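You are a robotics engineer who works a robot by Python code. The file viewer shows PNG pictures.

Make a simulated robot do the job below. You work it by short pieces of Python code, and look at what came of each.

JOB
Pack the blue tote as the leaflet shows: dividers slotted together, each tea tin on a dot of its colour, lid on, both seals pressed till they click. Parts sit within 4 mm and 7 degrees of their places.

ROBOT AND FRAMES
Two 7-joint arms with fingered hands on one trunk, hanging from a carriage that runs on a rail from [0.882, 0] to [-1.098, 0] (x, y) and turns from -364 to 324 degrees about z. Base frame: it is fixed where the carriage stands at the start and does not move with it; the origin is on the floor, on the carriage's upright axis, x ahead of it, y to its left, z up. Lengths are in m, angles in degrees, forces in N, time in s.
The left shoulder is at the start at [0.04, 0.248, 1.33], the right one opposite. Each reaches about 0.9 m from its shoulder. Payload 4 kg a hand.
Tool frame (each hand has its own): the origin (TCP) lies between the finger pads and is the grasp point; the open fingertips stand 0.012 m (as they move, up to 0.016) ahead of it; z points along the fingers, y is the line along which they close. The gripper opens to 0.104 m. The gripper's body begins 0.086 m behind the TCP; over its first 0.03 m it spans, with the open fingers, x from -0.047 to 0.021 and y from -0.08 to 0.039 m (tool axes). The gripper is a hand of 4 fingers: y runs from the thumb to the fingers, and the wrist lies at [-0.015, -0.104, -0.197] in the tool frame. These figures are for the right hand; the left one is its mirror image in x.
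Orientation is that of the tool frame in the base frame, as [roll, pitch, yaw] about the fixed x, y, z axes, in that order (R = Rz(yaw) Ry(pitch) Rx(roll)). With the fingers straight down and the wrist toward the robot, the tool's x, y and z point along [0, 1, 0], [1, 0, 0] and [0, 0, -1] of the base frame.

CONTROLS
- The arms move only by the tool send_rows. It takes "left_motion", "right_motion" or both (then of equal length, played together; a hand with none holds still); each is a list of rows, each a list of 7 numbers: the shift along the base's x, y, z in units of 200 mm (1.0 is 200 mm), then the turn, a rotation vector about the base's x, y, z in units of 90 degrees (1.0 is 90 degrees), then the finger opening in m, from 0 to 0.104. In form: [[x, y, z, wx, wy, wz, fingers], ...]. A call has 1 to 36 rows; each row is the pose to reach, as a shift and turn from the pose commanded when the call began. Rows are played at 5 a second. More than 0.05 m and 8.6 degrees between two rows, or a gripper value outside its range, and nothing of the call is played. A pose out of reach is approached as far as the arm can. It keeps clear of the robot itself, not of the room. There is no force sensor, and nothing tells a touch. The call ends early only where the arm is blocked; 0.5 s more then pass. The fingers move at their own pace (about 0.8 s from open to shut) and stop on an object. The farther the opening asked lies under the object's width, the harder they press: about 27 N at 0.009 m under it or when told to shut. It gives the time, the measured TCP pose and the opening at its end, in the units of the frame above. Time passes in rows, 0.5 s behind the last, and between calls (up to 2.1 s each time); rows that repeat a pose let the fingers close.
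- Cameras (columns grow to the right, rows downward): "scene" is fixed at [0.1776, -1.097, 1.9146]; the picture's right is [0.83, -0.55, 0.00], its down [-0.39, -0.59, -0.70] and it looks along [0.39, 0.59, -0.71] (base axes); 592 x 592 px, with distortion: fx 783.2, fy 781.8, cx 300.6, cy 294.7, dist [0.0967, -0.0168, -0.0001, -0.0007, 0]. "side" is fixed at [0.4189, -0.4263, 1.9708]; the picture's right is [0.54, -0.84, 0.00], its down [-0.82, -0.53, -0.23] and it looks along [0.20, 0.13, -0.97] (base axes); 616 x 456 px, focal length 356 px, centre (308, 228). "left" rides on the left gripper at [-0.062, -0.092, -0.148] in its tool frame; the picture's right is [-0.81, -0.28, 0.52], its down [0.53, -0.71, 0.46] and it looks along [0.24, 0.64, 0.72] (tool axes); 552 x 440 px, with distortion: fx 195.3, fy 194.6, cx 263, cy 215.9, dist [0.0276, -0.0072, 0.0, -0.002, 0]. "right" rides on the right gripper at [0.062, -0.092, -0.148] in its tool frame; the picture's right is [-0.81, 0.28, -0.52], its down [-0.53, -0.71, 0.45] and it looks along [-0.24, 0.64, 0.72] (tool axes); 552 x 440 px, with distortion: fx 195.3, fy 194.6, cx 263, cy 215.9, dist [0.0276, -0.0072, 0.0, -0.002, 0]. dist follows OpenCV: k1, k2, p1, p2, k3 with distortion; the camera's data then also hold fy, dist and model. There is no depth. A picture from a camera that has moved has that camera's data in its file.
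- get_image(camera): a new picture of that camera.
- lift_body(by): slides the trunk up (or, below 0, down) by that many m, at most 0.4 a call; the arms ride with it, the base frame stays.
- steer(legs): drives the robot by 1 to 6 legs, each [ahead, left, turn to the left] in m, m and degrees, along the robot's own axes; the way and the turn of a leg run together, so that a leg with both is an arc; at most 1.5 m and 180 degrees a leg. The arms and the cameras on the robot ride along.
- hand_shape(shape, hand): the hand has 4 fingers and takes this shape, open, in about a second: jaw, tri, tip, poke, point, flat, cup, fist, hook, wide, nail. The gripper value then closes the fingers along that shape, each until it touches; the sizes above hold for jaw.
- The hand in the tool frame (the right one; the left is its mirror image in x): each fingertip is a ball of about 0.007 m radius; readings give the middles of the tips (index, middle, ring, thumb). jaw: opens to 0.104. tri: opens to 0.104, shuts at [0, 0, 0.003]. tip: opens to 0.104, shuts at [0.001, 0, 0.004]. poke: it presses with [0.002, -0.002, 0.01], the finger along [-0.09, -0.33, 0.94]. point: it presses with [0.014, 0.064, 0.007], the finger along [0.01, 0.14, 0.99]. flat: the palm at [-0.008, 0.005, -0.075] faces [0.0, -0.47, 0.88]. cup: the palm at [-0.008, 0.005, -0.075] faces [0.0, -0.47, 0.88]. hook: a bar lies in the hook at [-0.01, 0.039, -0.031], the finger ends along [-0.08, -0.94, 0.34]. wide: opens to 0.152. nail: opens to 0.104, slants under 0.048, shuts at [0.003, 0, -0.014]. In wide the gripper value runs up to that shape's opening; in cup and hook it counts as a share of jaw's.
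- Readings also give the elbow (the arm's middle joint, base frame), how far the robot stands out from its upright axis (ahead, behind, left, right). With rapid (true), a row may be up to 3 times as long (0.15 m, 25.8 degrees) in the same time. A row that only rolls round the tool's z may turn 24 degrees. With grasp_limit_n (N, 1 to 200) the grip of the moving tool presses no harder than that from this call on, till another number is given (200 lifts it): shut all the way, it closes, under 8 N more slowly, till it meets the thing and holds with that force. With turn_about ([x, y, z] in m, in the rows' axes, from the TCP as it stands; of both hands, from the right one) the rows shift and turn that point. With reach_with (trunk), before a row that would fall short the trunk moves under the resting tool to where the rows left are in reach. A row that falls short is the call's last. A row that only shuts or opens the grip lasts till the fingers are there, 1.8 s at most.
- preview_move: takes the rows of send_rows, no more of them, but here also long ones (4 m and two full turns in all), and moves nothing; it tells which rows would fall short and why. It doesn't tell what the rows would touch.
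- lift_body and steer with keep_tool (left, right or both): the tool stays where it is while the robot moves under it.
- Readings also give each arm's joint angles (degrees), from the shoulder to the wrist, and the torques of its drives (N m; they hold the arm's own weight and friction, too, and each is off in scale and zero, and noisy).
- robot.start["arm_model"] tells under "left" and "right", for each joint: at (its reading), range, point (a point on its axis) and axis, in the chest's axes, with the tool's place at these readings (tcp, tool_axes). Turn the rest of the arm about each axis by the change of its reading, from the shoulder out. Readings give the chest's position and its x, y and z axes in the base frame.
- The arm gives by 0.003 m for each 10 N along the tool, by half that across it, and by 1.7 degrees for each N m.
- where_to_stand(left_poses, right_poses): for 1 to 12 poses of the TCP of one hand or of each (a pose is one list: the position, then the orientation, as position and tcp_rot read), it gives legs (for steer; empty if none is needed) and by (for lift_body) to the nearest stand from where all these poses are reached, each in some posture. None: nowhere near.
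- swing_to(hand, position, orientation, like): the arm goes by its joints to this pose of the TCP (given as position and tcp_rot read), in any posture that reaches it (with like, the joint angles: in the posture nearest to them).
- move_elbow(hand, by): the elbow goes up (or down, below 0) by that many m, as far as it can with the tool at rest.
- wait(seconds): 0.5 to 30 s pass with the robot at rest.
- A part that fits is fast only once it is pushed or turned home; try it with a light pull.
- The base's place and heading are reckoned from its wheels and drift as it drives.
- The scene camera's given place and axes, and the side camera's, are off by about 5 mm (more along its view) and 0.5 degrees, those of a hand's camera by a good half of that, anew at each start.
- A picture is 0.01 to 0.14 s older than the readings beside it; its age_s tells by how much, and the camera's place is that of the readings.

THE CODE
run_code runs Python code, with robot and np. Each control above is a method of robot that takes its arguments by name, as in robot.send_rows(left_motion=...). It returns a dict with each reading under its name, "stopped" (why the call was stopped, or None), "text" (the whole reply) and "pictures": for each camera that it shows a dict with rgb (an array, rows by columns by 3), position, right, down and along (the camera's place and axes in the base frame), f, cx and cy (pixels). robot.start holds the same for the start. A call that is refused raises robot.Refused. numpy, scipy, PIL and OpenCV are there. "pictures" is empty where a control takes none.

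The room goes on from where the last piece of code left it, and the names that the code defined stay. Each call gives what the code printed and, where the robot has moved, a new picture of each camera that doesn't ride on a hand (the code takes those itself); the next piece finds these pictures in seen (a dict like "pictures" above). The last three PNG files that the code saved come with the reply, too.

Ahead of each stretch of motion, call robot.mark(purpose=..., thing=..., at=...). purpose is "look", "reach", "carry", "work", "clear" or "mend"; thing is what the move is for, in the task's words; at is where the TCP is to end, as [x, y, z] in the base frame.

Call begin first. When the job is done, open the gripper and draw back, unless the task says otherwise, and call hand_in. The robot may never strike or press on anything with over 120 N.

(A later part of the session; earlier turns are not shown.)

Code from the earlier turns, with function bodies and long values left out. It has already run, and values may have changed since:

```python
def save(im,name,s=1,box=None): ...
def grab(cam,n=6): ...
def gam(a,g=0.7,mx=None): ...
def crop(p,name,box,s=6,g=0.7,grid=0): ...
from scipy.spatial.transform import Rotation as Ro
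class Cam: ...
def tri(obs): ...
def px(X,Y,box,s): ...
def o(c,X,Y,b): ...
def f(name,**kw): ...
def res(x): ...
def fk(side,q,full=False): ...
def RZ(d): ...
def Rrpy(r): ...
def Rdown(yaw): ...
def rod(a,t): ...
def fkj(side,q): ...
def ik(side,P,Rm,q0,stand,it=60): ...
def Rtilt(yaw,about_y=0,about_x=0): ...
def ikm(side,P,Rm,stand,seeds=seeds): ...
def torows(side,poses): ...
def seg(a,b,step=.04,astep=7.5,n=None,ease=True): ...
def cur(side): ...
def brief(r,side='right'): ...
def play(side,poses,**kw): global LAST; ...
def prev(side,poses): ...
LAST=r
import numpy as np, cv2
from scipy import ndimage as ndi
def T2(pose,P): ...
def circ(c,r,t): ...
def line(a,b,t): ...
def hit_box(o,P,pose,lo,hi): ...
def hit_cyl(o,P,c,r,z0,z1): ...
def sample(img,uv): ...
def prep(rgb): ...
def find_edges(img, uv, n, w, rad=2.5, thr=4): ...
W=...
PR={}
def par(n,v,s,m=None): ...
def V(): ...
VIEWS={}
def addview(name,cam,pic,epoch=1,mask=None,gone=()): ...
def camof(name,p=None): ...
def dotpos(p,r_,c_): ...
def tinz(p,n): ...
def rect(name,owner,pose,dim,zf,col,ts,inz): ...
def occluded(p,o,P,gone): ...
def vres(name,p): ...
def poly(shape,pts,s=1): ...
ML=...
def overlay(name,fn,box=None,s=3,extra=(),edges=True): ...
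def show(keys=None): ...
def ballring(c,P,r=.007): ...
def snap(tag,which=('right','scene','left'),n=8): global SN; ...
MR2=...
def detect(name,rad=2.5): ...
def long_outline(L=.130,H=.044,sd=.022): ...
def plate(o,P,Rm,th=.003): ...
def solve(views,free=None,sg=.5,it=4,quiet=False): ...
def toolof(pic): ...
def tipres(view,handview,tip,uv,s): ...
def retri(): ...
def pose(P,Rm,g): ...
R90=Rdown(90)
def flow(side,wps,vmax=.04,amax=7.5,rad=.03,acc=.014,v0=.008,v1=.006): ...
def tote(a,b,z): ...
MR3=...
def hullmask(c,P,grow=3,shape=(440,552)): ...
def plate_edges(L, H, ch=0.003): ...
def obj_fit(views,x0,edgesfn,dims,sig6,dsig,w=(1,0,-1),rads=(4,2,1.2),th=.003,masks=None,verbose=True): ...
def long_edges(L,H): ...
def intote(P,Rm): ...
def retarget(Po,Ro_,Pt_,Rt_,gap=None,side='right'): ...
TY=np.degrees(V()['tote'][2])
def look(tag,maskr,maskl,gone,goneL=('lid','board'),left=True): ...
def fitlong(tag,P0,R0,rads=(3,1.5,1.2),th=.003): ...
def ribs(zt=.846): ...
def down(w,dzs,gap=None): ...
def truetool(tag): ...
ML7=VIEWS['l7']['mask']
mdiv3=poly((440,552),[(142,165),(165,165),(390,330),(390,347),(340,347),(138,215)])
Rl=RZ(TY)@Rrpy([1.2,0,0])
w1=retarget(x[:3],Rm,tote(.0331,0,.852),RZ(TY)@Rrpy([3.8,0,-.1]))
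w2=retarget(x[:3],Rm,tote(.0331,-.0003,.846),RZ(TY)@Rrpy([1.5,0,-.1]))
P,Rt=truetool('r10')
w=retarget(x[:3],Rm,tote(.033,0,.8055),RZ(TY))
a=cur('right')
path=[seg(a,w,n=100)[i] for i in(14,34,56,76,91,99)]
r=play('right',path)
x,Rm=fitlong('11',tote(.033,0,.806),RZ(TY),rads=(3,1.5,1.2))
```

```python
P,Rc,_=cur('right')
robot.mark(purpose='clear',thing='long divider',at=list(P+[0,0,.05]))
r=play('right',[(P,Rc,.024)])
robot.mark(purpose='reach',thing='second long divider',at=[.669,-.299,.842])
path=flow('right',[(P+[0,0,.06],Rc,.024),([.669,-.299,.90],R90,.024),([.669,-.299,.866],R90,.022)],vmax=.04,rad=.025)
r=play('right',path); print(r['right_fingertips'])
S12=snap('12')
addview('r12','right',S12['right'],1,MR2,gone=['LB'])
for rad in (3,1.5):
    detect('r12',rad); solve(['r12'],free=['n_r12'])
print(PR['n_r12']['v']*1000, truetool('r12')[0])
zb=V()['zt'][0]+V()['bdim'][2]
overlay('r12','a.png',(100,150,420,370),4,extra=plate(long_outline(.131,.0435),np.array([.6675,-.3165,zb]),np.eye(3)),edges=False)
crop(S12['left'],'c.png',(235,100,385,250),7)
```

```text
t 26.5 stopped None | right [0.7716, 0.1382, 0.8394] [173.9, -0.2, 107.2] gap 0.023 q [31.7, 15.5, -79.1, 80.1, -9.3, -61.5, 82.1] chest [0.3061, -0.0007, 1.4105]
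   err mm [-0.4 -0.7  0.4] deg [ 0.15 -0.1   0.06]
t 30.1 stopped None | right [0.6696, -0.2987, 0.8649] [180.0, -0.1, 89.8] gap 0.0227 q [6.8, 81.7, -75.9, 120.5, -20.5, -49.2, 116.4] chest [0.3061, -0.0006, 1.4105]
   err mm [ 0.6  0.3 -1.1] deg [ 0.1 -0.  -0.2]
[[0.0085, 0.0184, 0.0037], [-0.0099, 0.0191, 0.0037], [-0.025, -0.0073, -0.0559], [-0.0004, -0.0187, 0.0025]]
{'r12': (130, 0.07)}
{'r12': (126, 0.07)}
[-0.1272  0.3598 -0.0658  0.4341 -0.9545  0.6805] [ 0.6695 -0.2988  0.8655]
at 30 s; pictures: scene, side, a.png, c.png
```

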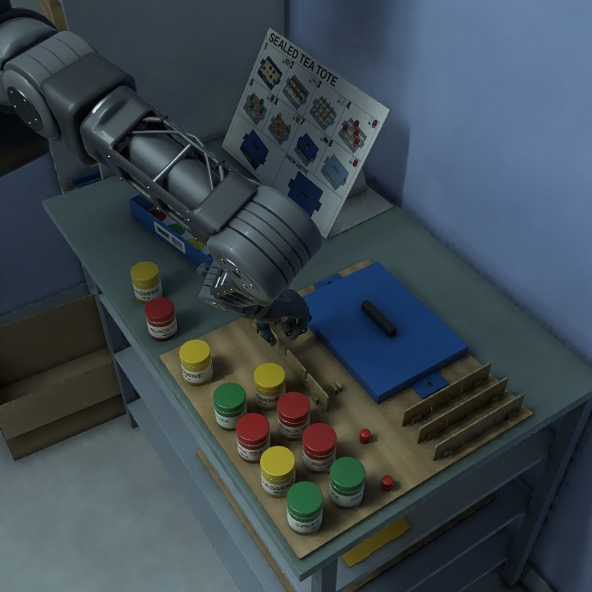

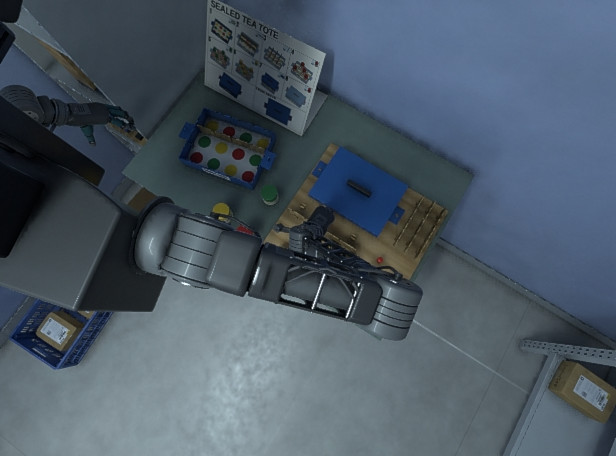

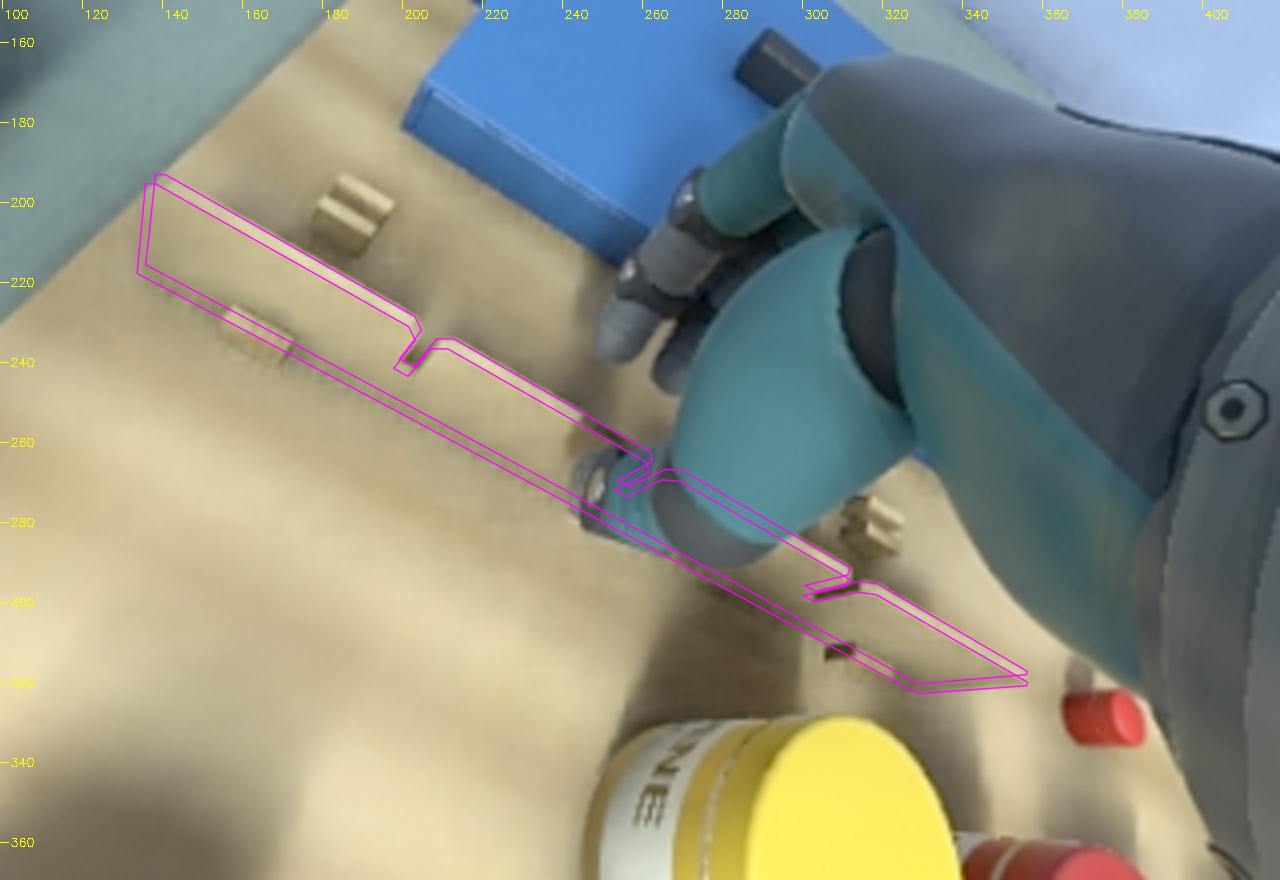

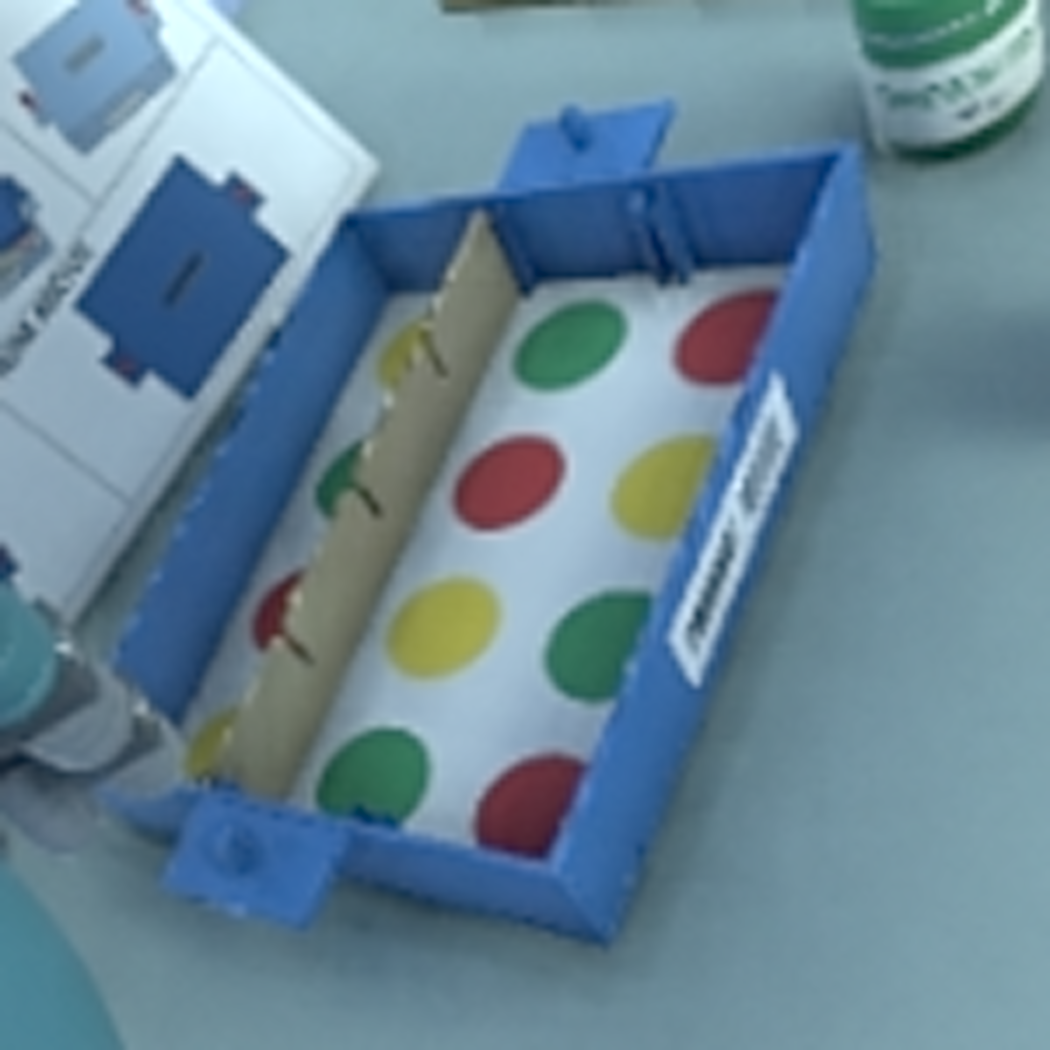

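```python
Sd=grab('side',8)
def blobpos(c,rgb,near_uv,col,z,R=22):
    a=np.asarray(rgb,float); f_=a@np.array(W[col]); y0,x0=int(near_uv[1]),int(near_uv[0]); sub=f_[max(0,y0-R):y0+R,max(0,x0-R):x0+R]
    lab,n=ndi.label(sub>.5*sub.max()); k=np.argmax(np.bincount(lab.ravel())[1:])+1; cy,cx=ndi.center_of_mass(lab==k)
    return c.onz(np.array([cx+max(0,x0-R),cy+max(0,y0-R)]),z)
g=blobpos(camof('sd1'),Sd['rgb'],(270,195),'G',.865); print(g,V()['G0'])
crop(Sd,'a.png',(170,95,460,345),4.5); crop(S12['left'],'b.png',(230,0,552,250),4); crop(S12['right'],'c.png',(0,0,552,440),2)
```

```text
[ 0.6739 -0.1087  0.865 ] [ 0.6215 -0.1291]
at 30 s; pictures: a.png, b.png, c.png
```

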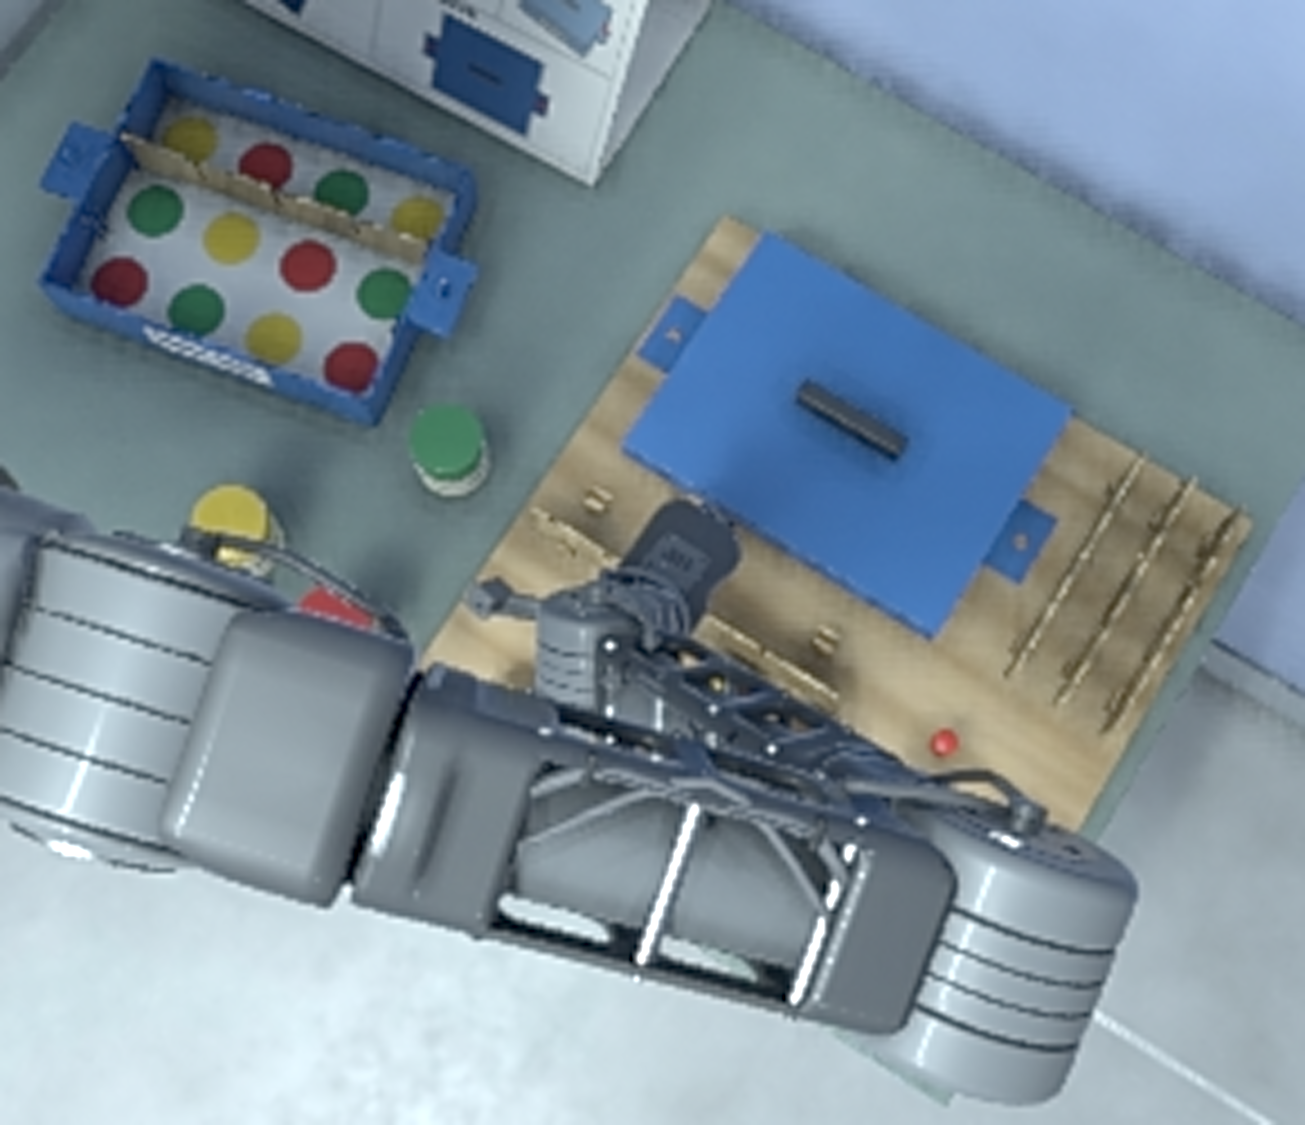

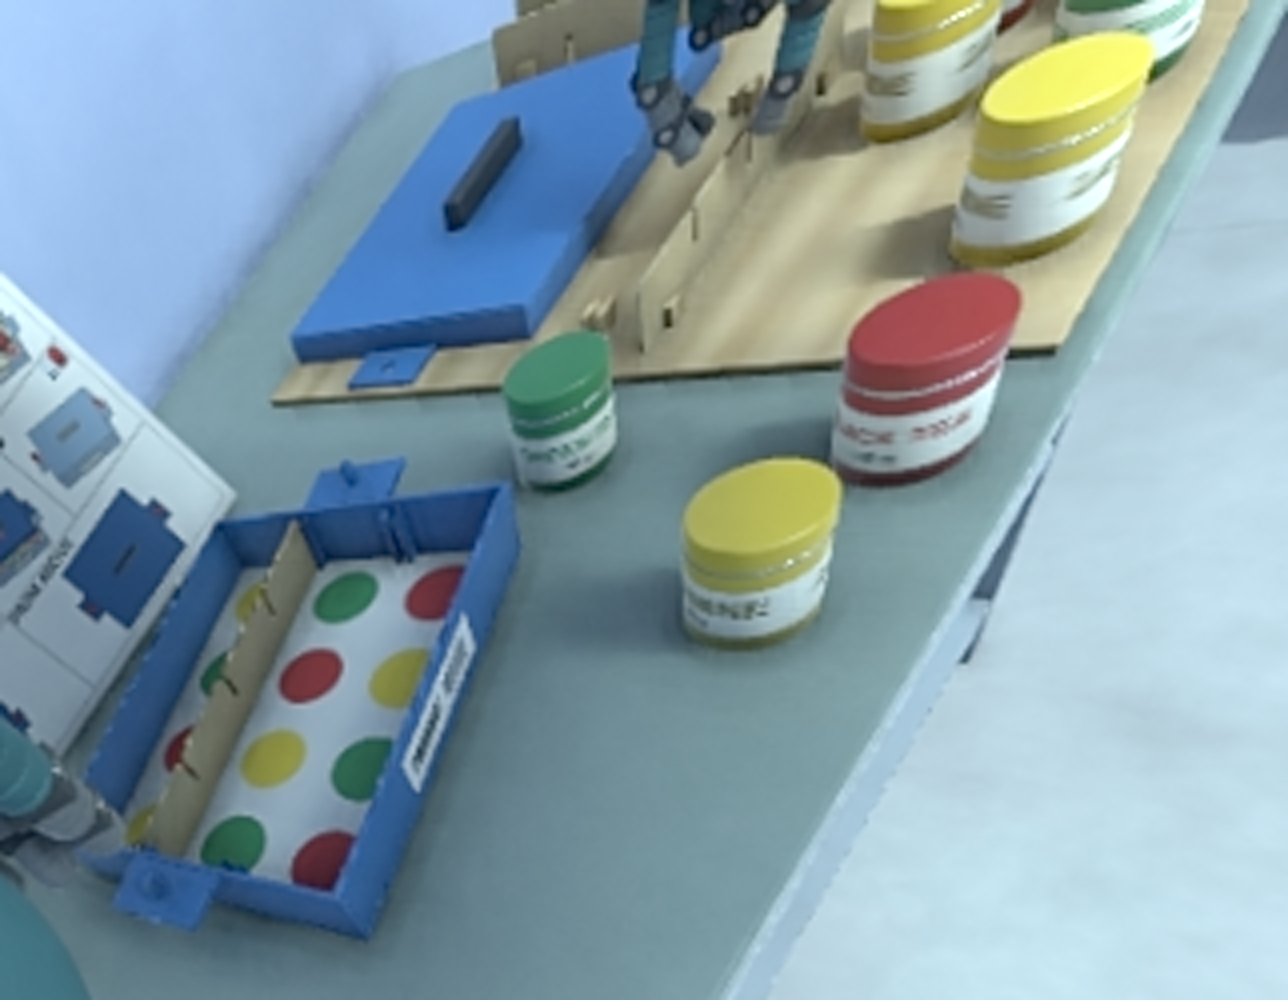

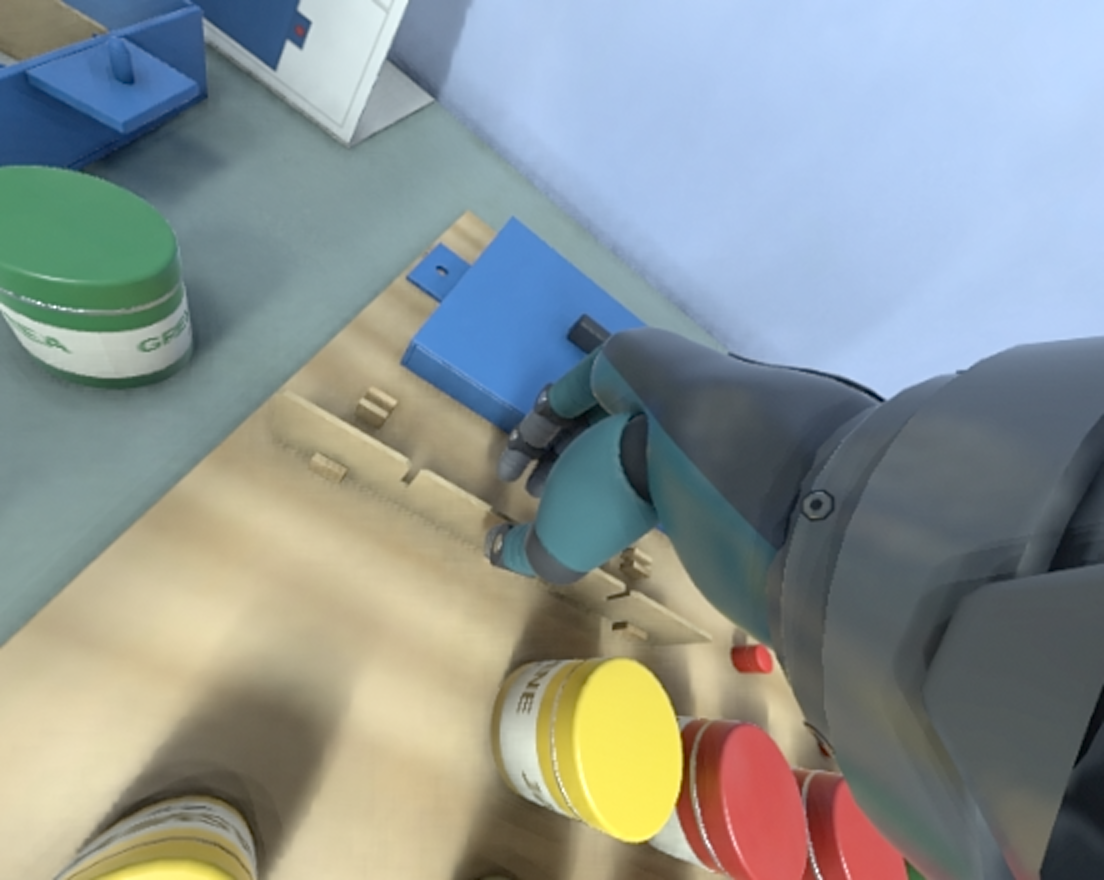

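```python
for v in VIEWS.values(): v['obs']=[o_ for o_ in v['obs'] if o_[0]!='topG0']
par('G0',g[:2],.02)
r=play('right',[pose([.669,-.299,z],R90,g_) for z,g_ in[(.855,.021),(.846,.019),(.842,.018)]]+[pose([.669,-.299,.842],R90,0.)],grasp_limit_n=22)
print(r['right_fingertips'])
assert r['right_finger_gap']>.0005
robot.mark(purpose='carry',thing='second long divider',at=list(tote(-.031,.0175,.839)))
tgt=tote(-.031,.0175,.902); Rh=Rdown(90+TY+5)
path=flow('right',[([.669,-.299,.935],R90,0),(tgt+[0,0,.03],Rh,0),(tgt,Rh,0)],vmax=.035,rad=.025)
r=play('right',path); print(r['right_fingertips'])
mfar=hullmask(camof('l11'),np.vstack(plate(long_outline(.131,.0435),tote(.033,0,.806),RZ(TY))),2)
S13=snap('13',('right','left'))
crop(S13['right'],'a.png',(50,100,410,400),3.5,grid=20); crop(S13['left'],'c.png',(235,90,385,250),7,grid=10)
```

```text
t 33.1 stopped None | right [0.67, -0.2993, 0.8414] [179.9, -0.1, 89.8] gap 0.0012 q [6.2, 78.1, -76.0, 115.9, -22.4, -48.3, 117.3] chest [0.3062, -0.0006, 1.4105]
   err mm [ 1.  -0.3 -0.6] deg [ 0.1 -0.1 -0.2]
[[0.0067, 0.003, 0.0032], [-0.0089, 0.0033, 0.0031], [-0.0252, -0.0067, -0.0627], [0.0002, -0.0089, 0.0026]]
t 37.1 stopped None | right [0.7061, 0.125, 0.9008] [179.9, 0.1, 106.7] gap 0.0017 q [30.2, 20.6, -77.8, 99.9, -2.3, -77.5, 77.7] chest [0.3061, -0.0006, 1.4105]
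   err mm [-1.3  0.7 -1.2] deg [-0.07 -0.12  0.04]
[[0.0069, 0.0045, 0.0026], [-0.0102, 0.0032, 0.0016], [-0.0248, -0.0048, -0.0662], [0.0002, -0.0089, 0.0026]]
at 37 s; pictures: scene, side, a.png, c.png
```

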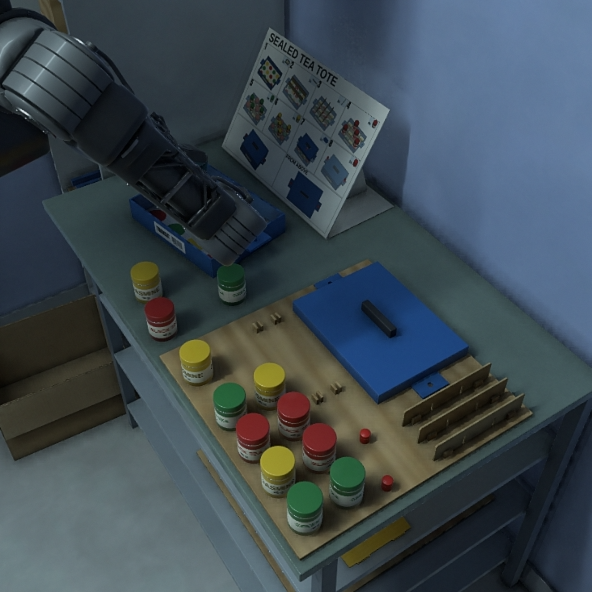

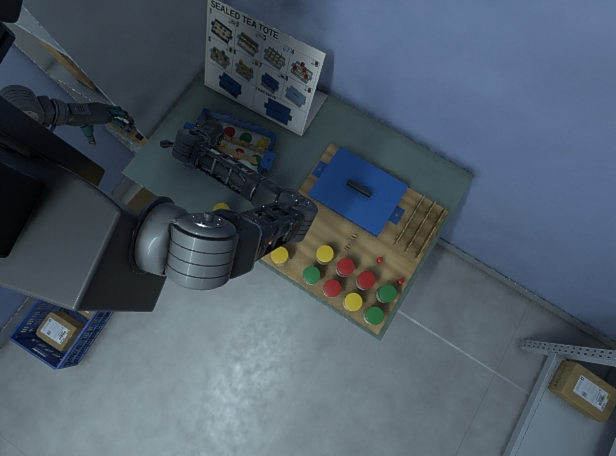

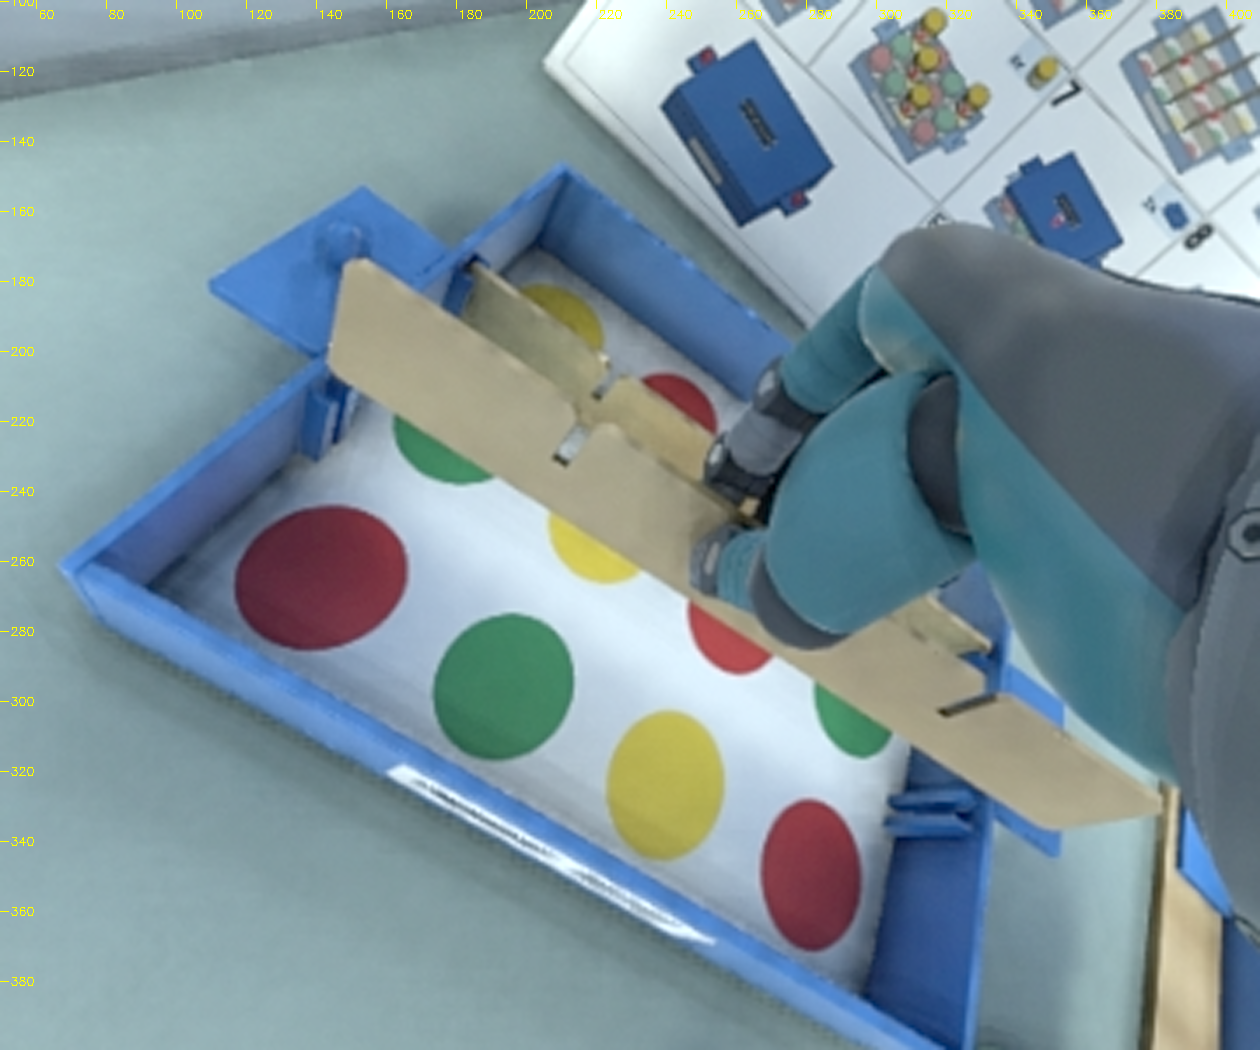

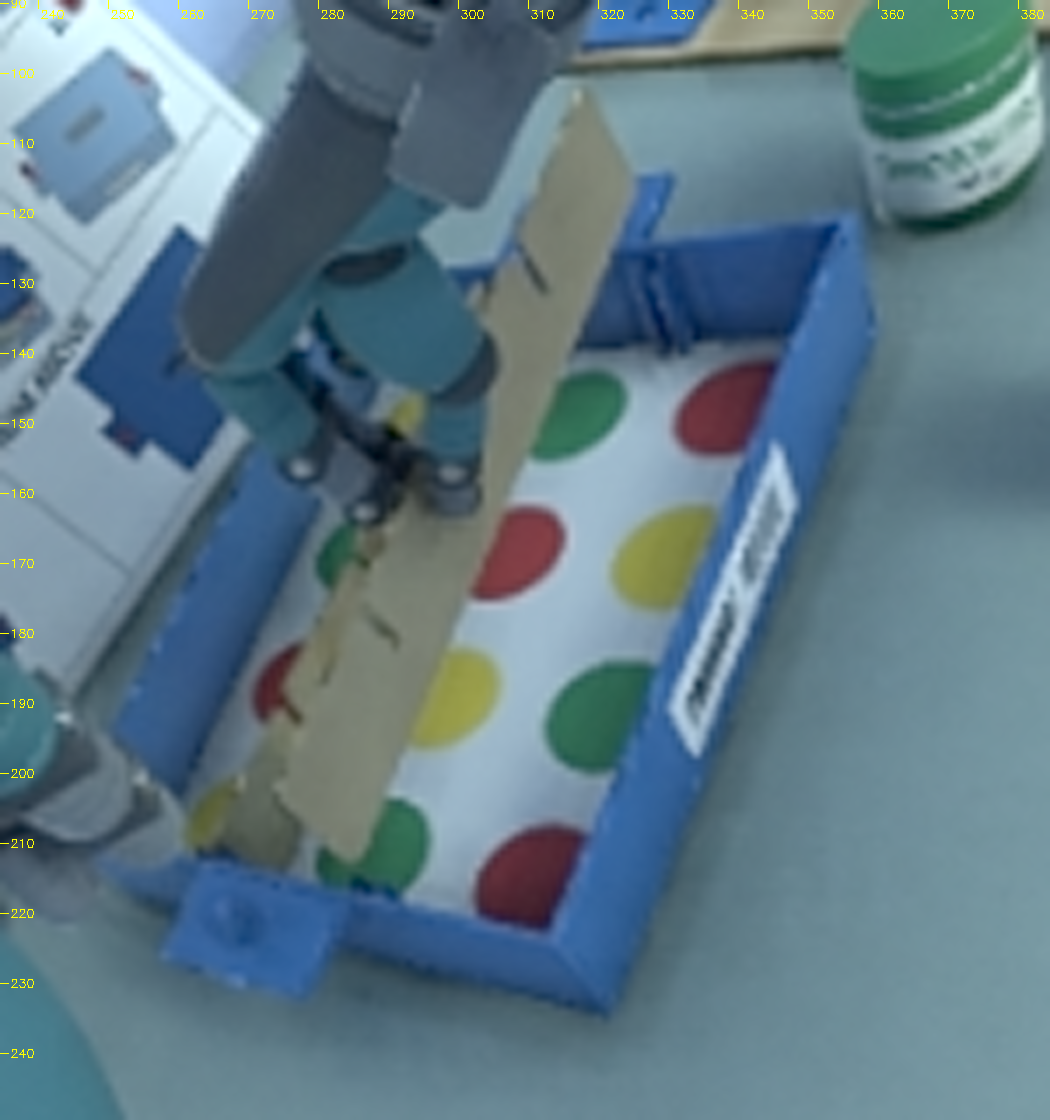

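```python
PLACED=[('L',.033)]
_occ0=occluded
def occluded(p,o,P,gone):
    h=_occ0(p,o,P,gone); z=p['zt'][0]+p['floor'][0]
    for k,a in PLACED:
        if k=='L': h|=hit_box(o,P,p['tote'],(a-.002,-.131,z),(a+.002,.131,z+.044))
        elif k=='S': h|=hit_box(o,P,p['tote'],(-.098,a-.002,z),(.098,a+.002,z+.044))
        else: h|=hit_cyl(o,P,dotpos(p,*a),.0265,z,z+.067)
    return h
def sph(P,r):
    d=np.array([[i,j,k] for i in(-1,0,1) for j in(-1,0,1) for k in(-1,0,1) if (i,j,k)!=(0,0,0)],float); return np.array(P)+r*d/np.linalg.norm(d,axis=1)[:,None]
def capsmask(c,caps,shape):
    m=np.zeros(shape,bool)
    for a,ra,b,rb in caps:
        P=np.vstack([sph(a,ra),sph(b,rb)]); q=(P-c.t)@c.R; k=(q[:,2]>.02)&(np.hypot(q[:,0],q[:,1])<2.0*q[:,2])
        if k.sum()>=3: m|=hullmask(c,P[k],1,shape)
    return m
def handcaps(r=None):
    r=r or LAST; P=np.array(r['right_position']); Rt=Rrpy(r['right_tcp_rot']); T=lambda v:P+Rt@np.array(v); tp=np.array(r['right_fingertips'])
    caps=[]
    for i in(0,1): k1=tp[i]+[0,.018,-.03]; caps+=[(T(tp[i]),.009,T(k1),.011),(T(k1),.011,T([tp[i][0],.03,-.075]),.013)]
    caps+=[(T(tp[2]),.011,T([-.03,.03,-.045]),.018)]
    k1=tp[3]+[0,-.012,-.04]; caps+=[(T(tp[3]),.010,T(k1),.013),(T(k1),.013,T([0,-.03,-.095]),.024)]
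    caps+=[(T([-.012,.015,-.08]),.035,T([-.015,-.05,-.135]),.042),(T([-.015,-.05,-.135]),.045,T([-.015,-.104,-.197]),.06),(T([.062,-.092,-.148]),.025,T([0,-.08,-.16]),.02),(T([-.015,-.104,-.197]),.06,np.array(r['right_elbow']),.065)]
    el=np.array(r['right_elbow']); sh=np.array(r['chest position'])+np.array(r['chest axes']).T@[.04,-.248,0]
    return caps+[(el,.075,sh,.085)]
def look2(tag,S,heldP,gone,maskr=None,extra_cams=()):
    vs=[]
    for cam in ('right','left')+tuple(extra_cams):
        if cam not in S: continue
        v={'right':'r','left':'l','scene':'sc','side':'sd'}[cam]+tag; addview(v,cam,S[cam],1,None,gone=gone); c=camof(v); shp=S[cam]['rgb'].shape[:2]
        hm=(MR3 if maskr is None else maskr) if cam=='right' else capsmask(c,handcaps(),shp)|(ML if cam=='left' else False)
        VIEWS[v]['hand']=hm; VIEWS[v]['mask']=hm|(hullmask(c,heldP,5,shp) if heldP is not None else False)
        if 'n_'+v in PR: PR['n_'+v]['s']=np.array([.0008]*3+[.001]*3); vs.append(v)
    for rad in (3,1.5):
        for v in vs: detect(v,rad)
        solve(vs,free=['n_'+v for v in vs],it=3,quiet=rad==3)
    print({v:np.round(PR['n_'+v]['v']*1000,1).tolist() for v in vs})
def placedmask(v):
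    m=np.zeros(VIEWS[v]['img'].shape[:2],bool)
    for k,a in PLACED:
        if k=='L': m|=hullmask(camof(v),np.vstack(plate(long_outline(.131,.0435),tote(a,0,.806),RZ(TY))),1)
        if k=='S': m|=hullmask(camof(v),np.vstack(plate(np.array([(-.098,0),(.098,0),(.098,.044),(-.098,.044)]),tote(0,a,.806),RZ(TY+90))),1)
    return m
def fitlong2(tag,P0,R0,rads=(4,2,1.2)):
    vs=['r'+tag,'l'+tag]
    x=obj_fit(vs,np.r_[P0,Ro.from_matrix(R0).as_rotvec()],long_edges,[.1311,.0436],[.004]*3+[.06]*3,[.0001,.0002],masks={v:VIEWS[v]['hand']|placedmask(v) for v in vs},rads=rads)
    Rm=Ro.from_rotvec(x[3:6]).as_matrix(); print('in tote',intote(x[:3],Rm))
    print('ends',[np.round(intote(x[:3]+Rm@[0,s_*x[6],0],Rm)[0]*1000,1) for s_ in(1,-1)])
    return x,Rm
P0=tote(-.034,0,.8685); R0=RZ(TY)@Rrpy([0,4,-.5])
look2('13',S13,np.vstack(plate(long_outline(.131,.0435),P0,R0)),['LA','LB'])
x,Rm=fitlong2('13',P0,R0,rads=(6,3,1.5,1.2))
ex=plate(long_outline(*x[6:]),x[:3],Rm)
overlay('r13','a.png',(50,140,410,400),3.5,extra=ex); overlay('l13','c.png',(235,90,385,250),7,extra=ex)
```

```text
{'r13': (268, 0.12), 'l13': (312, 0.09)}
{'r13': [-0.5, 0.0, 0.5, -0.2, 0.3, -1.2], 'l13': [-0.0, -0.3, -0.2, -0.7, -0.0, 0.5]}
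edges [('r13', 0, 27, -0.04), ('r13', 1, 10, 0.01), ('r13', 2, 10, -0.02), ('r13', 3, 8, -0.04), ('r13', 6, 3, -0.05), ('l13', 0, 28, 0.04), ('l13', 1, 4, -0.03), ('l13', 2, 5, 0.37)]
sd [0.12 0.18 0.24 2.69 4.03 1.67 0.1  0.18] dims [131.0803  43.6965]
in tote (array([-0.0363, -0.0024,  0.8707]), array([-2.9794,  5.7287, -0.2897]))
ends [array([-36.3, 128.5, 863.9]), array([ -36.3, -133.3,  877.5])]
at 37 s; pictures: a.png, c.png
```

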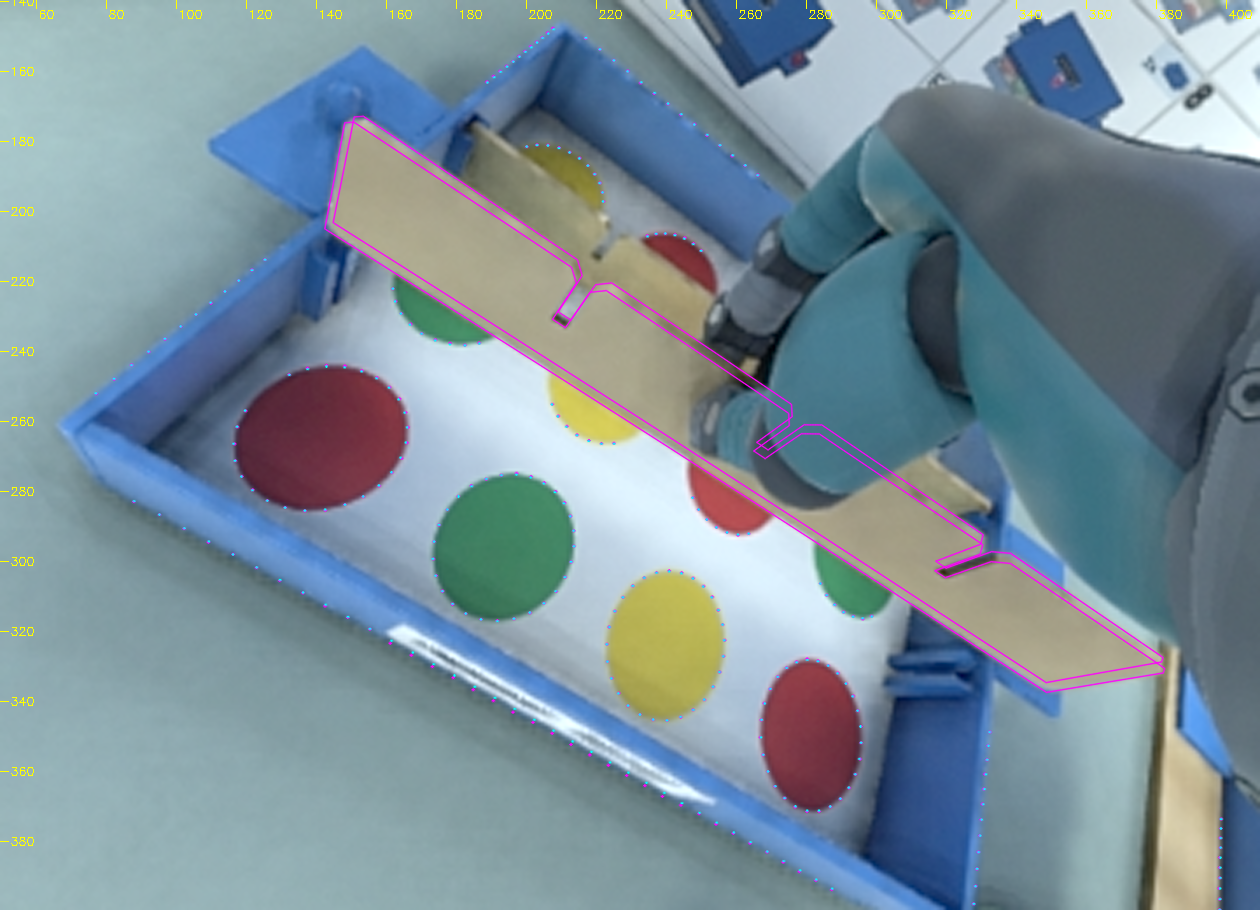

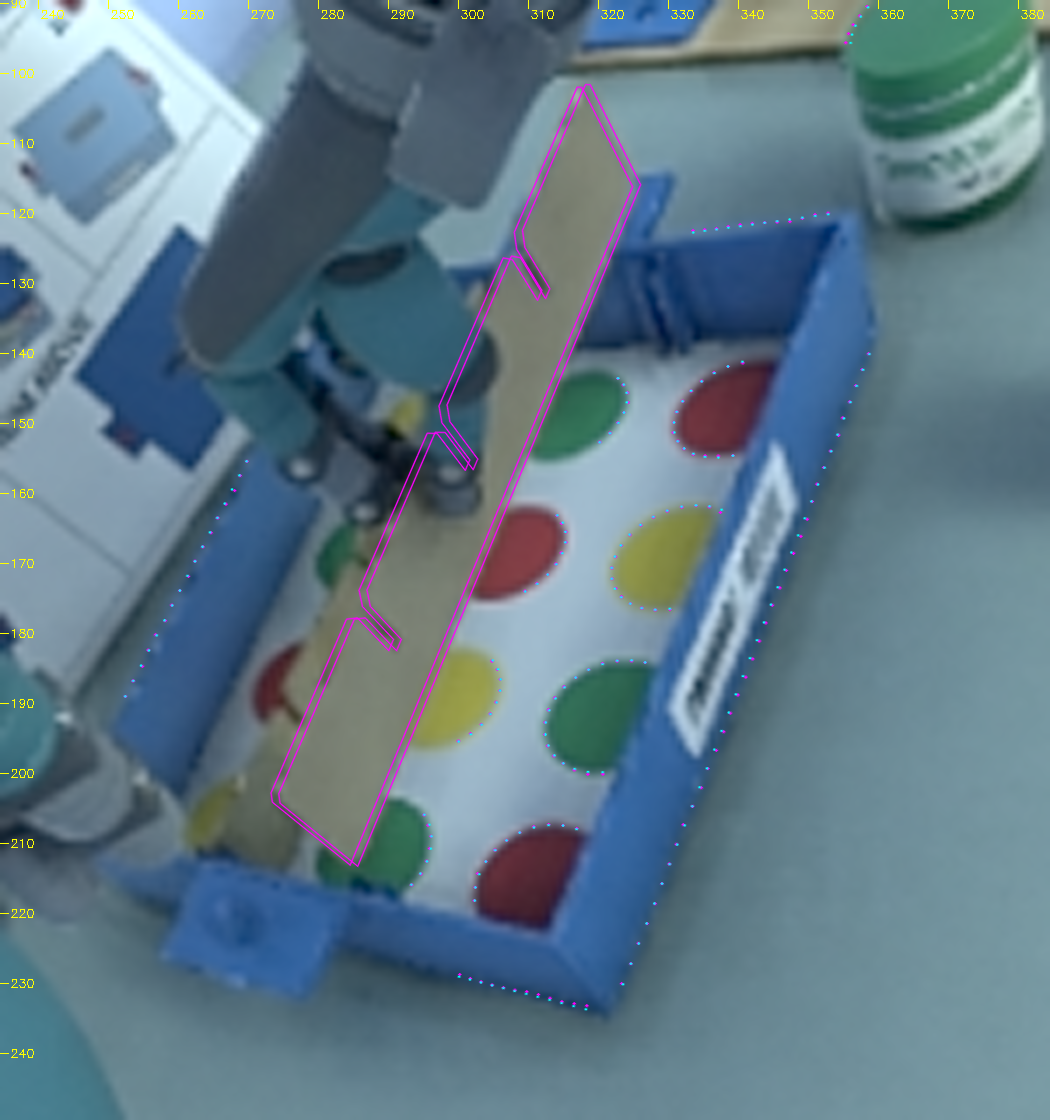

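```python
Rl=RZ(TY)@Rrpy([-3.5,0,0])
wA=retarget(x[:3],Rm,tote(-.033,-.0018,.865),Rl); wB=retarget(x[:3],Rm,tote(-.033,-.0015,.8505),Rl)
r=play('right',seg(cur('right'),wA,n=3)+seg(wA,wB,n=4)); print(r['right_fingertips'])
def measlong(tag,P0,R0):
    S=snap(tag,('right','left'))
    look2(tag,S,np.vstack(plate(long_outline(.131,.0435),P0,R0)),['LA','LB'])
    x,Rm=fitlong2(tag,P0,R0,rads=(6,3,1.5,1.2))
    ex=plate(long_outline(*x[6:]),x[:3],Rm)
    overlay('r'+tag,'a.png',(50,140,410,400),3.5,extra=ex,edges=False); overlay('l'+tag,'c.png',(235,90,385,250),7,extra=ex,edges=False)
    return x,Rm
x,Rm=measlong('14',tote(-.033,-.0015,.8505),Rl)
```

```text
t 38.9 stopped None | right [0.7064, 0.1271, 0.8811] [174.4, 1.2, 107.0] gap 0.0014 q [29.1, 19.8, -81.3, 96.6, -10.8, -74.9, 82.2] chest [0.3061, -0.0007, 1.4105]
   err mm [-0.8  1.6 -0.9] deg [-0.16  0.01  0.08]
[[0.0069, 0.0045, 0.0026], [-0.0095, 0.0026, 0.0028], [-0.0248, -0.0048, -0.0662], [0.0002, -0.0089, 0.0026]]
{'r14': (223, 0.14), 'l14': (223, 0.11)}
{'r14': [0.9, 0.2, 0.1, -0.2, 0.9, -2.1], 'l14': [0.0, -0.2, -0.3, -0.5, 0.0, 0.4]}
edges [('r14', 0, 28, 0.01), ('r14', 1, 10, 0.01), ('r14', 2, 10, 0.05), ('r14', 3, 9, 0.02), ('r14', 6, 3, -0.0), ('l14', 0, 13, -0.08), ('l14', 1, 5, -0.07)]
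sd [0.15 0.18 0.24 2.53 4.05 1.73 0.1  0.18] dims [131.1054  43.6399]
in tote (array([-0.0321, -0.0006,  0.8496]), array([-3.2669,  0.3922,  0.0256]))
ends [array([-32.2, 130.3, 842.1]), array([ -32. , -131.5,  857.1])]
at 39 s; pictures: scene, side, a.png, c.png
```

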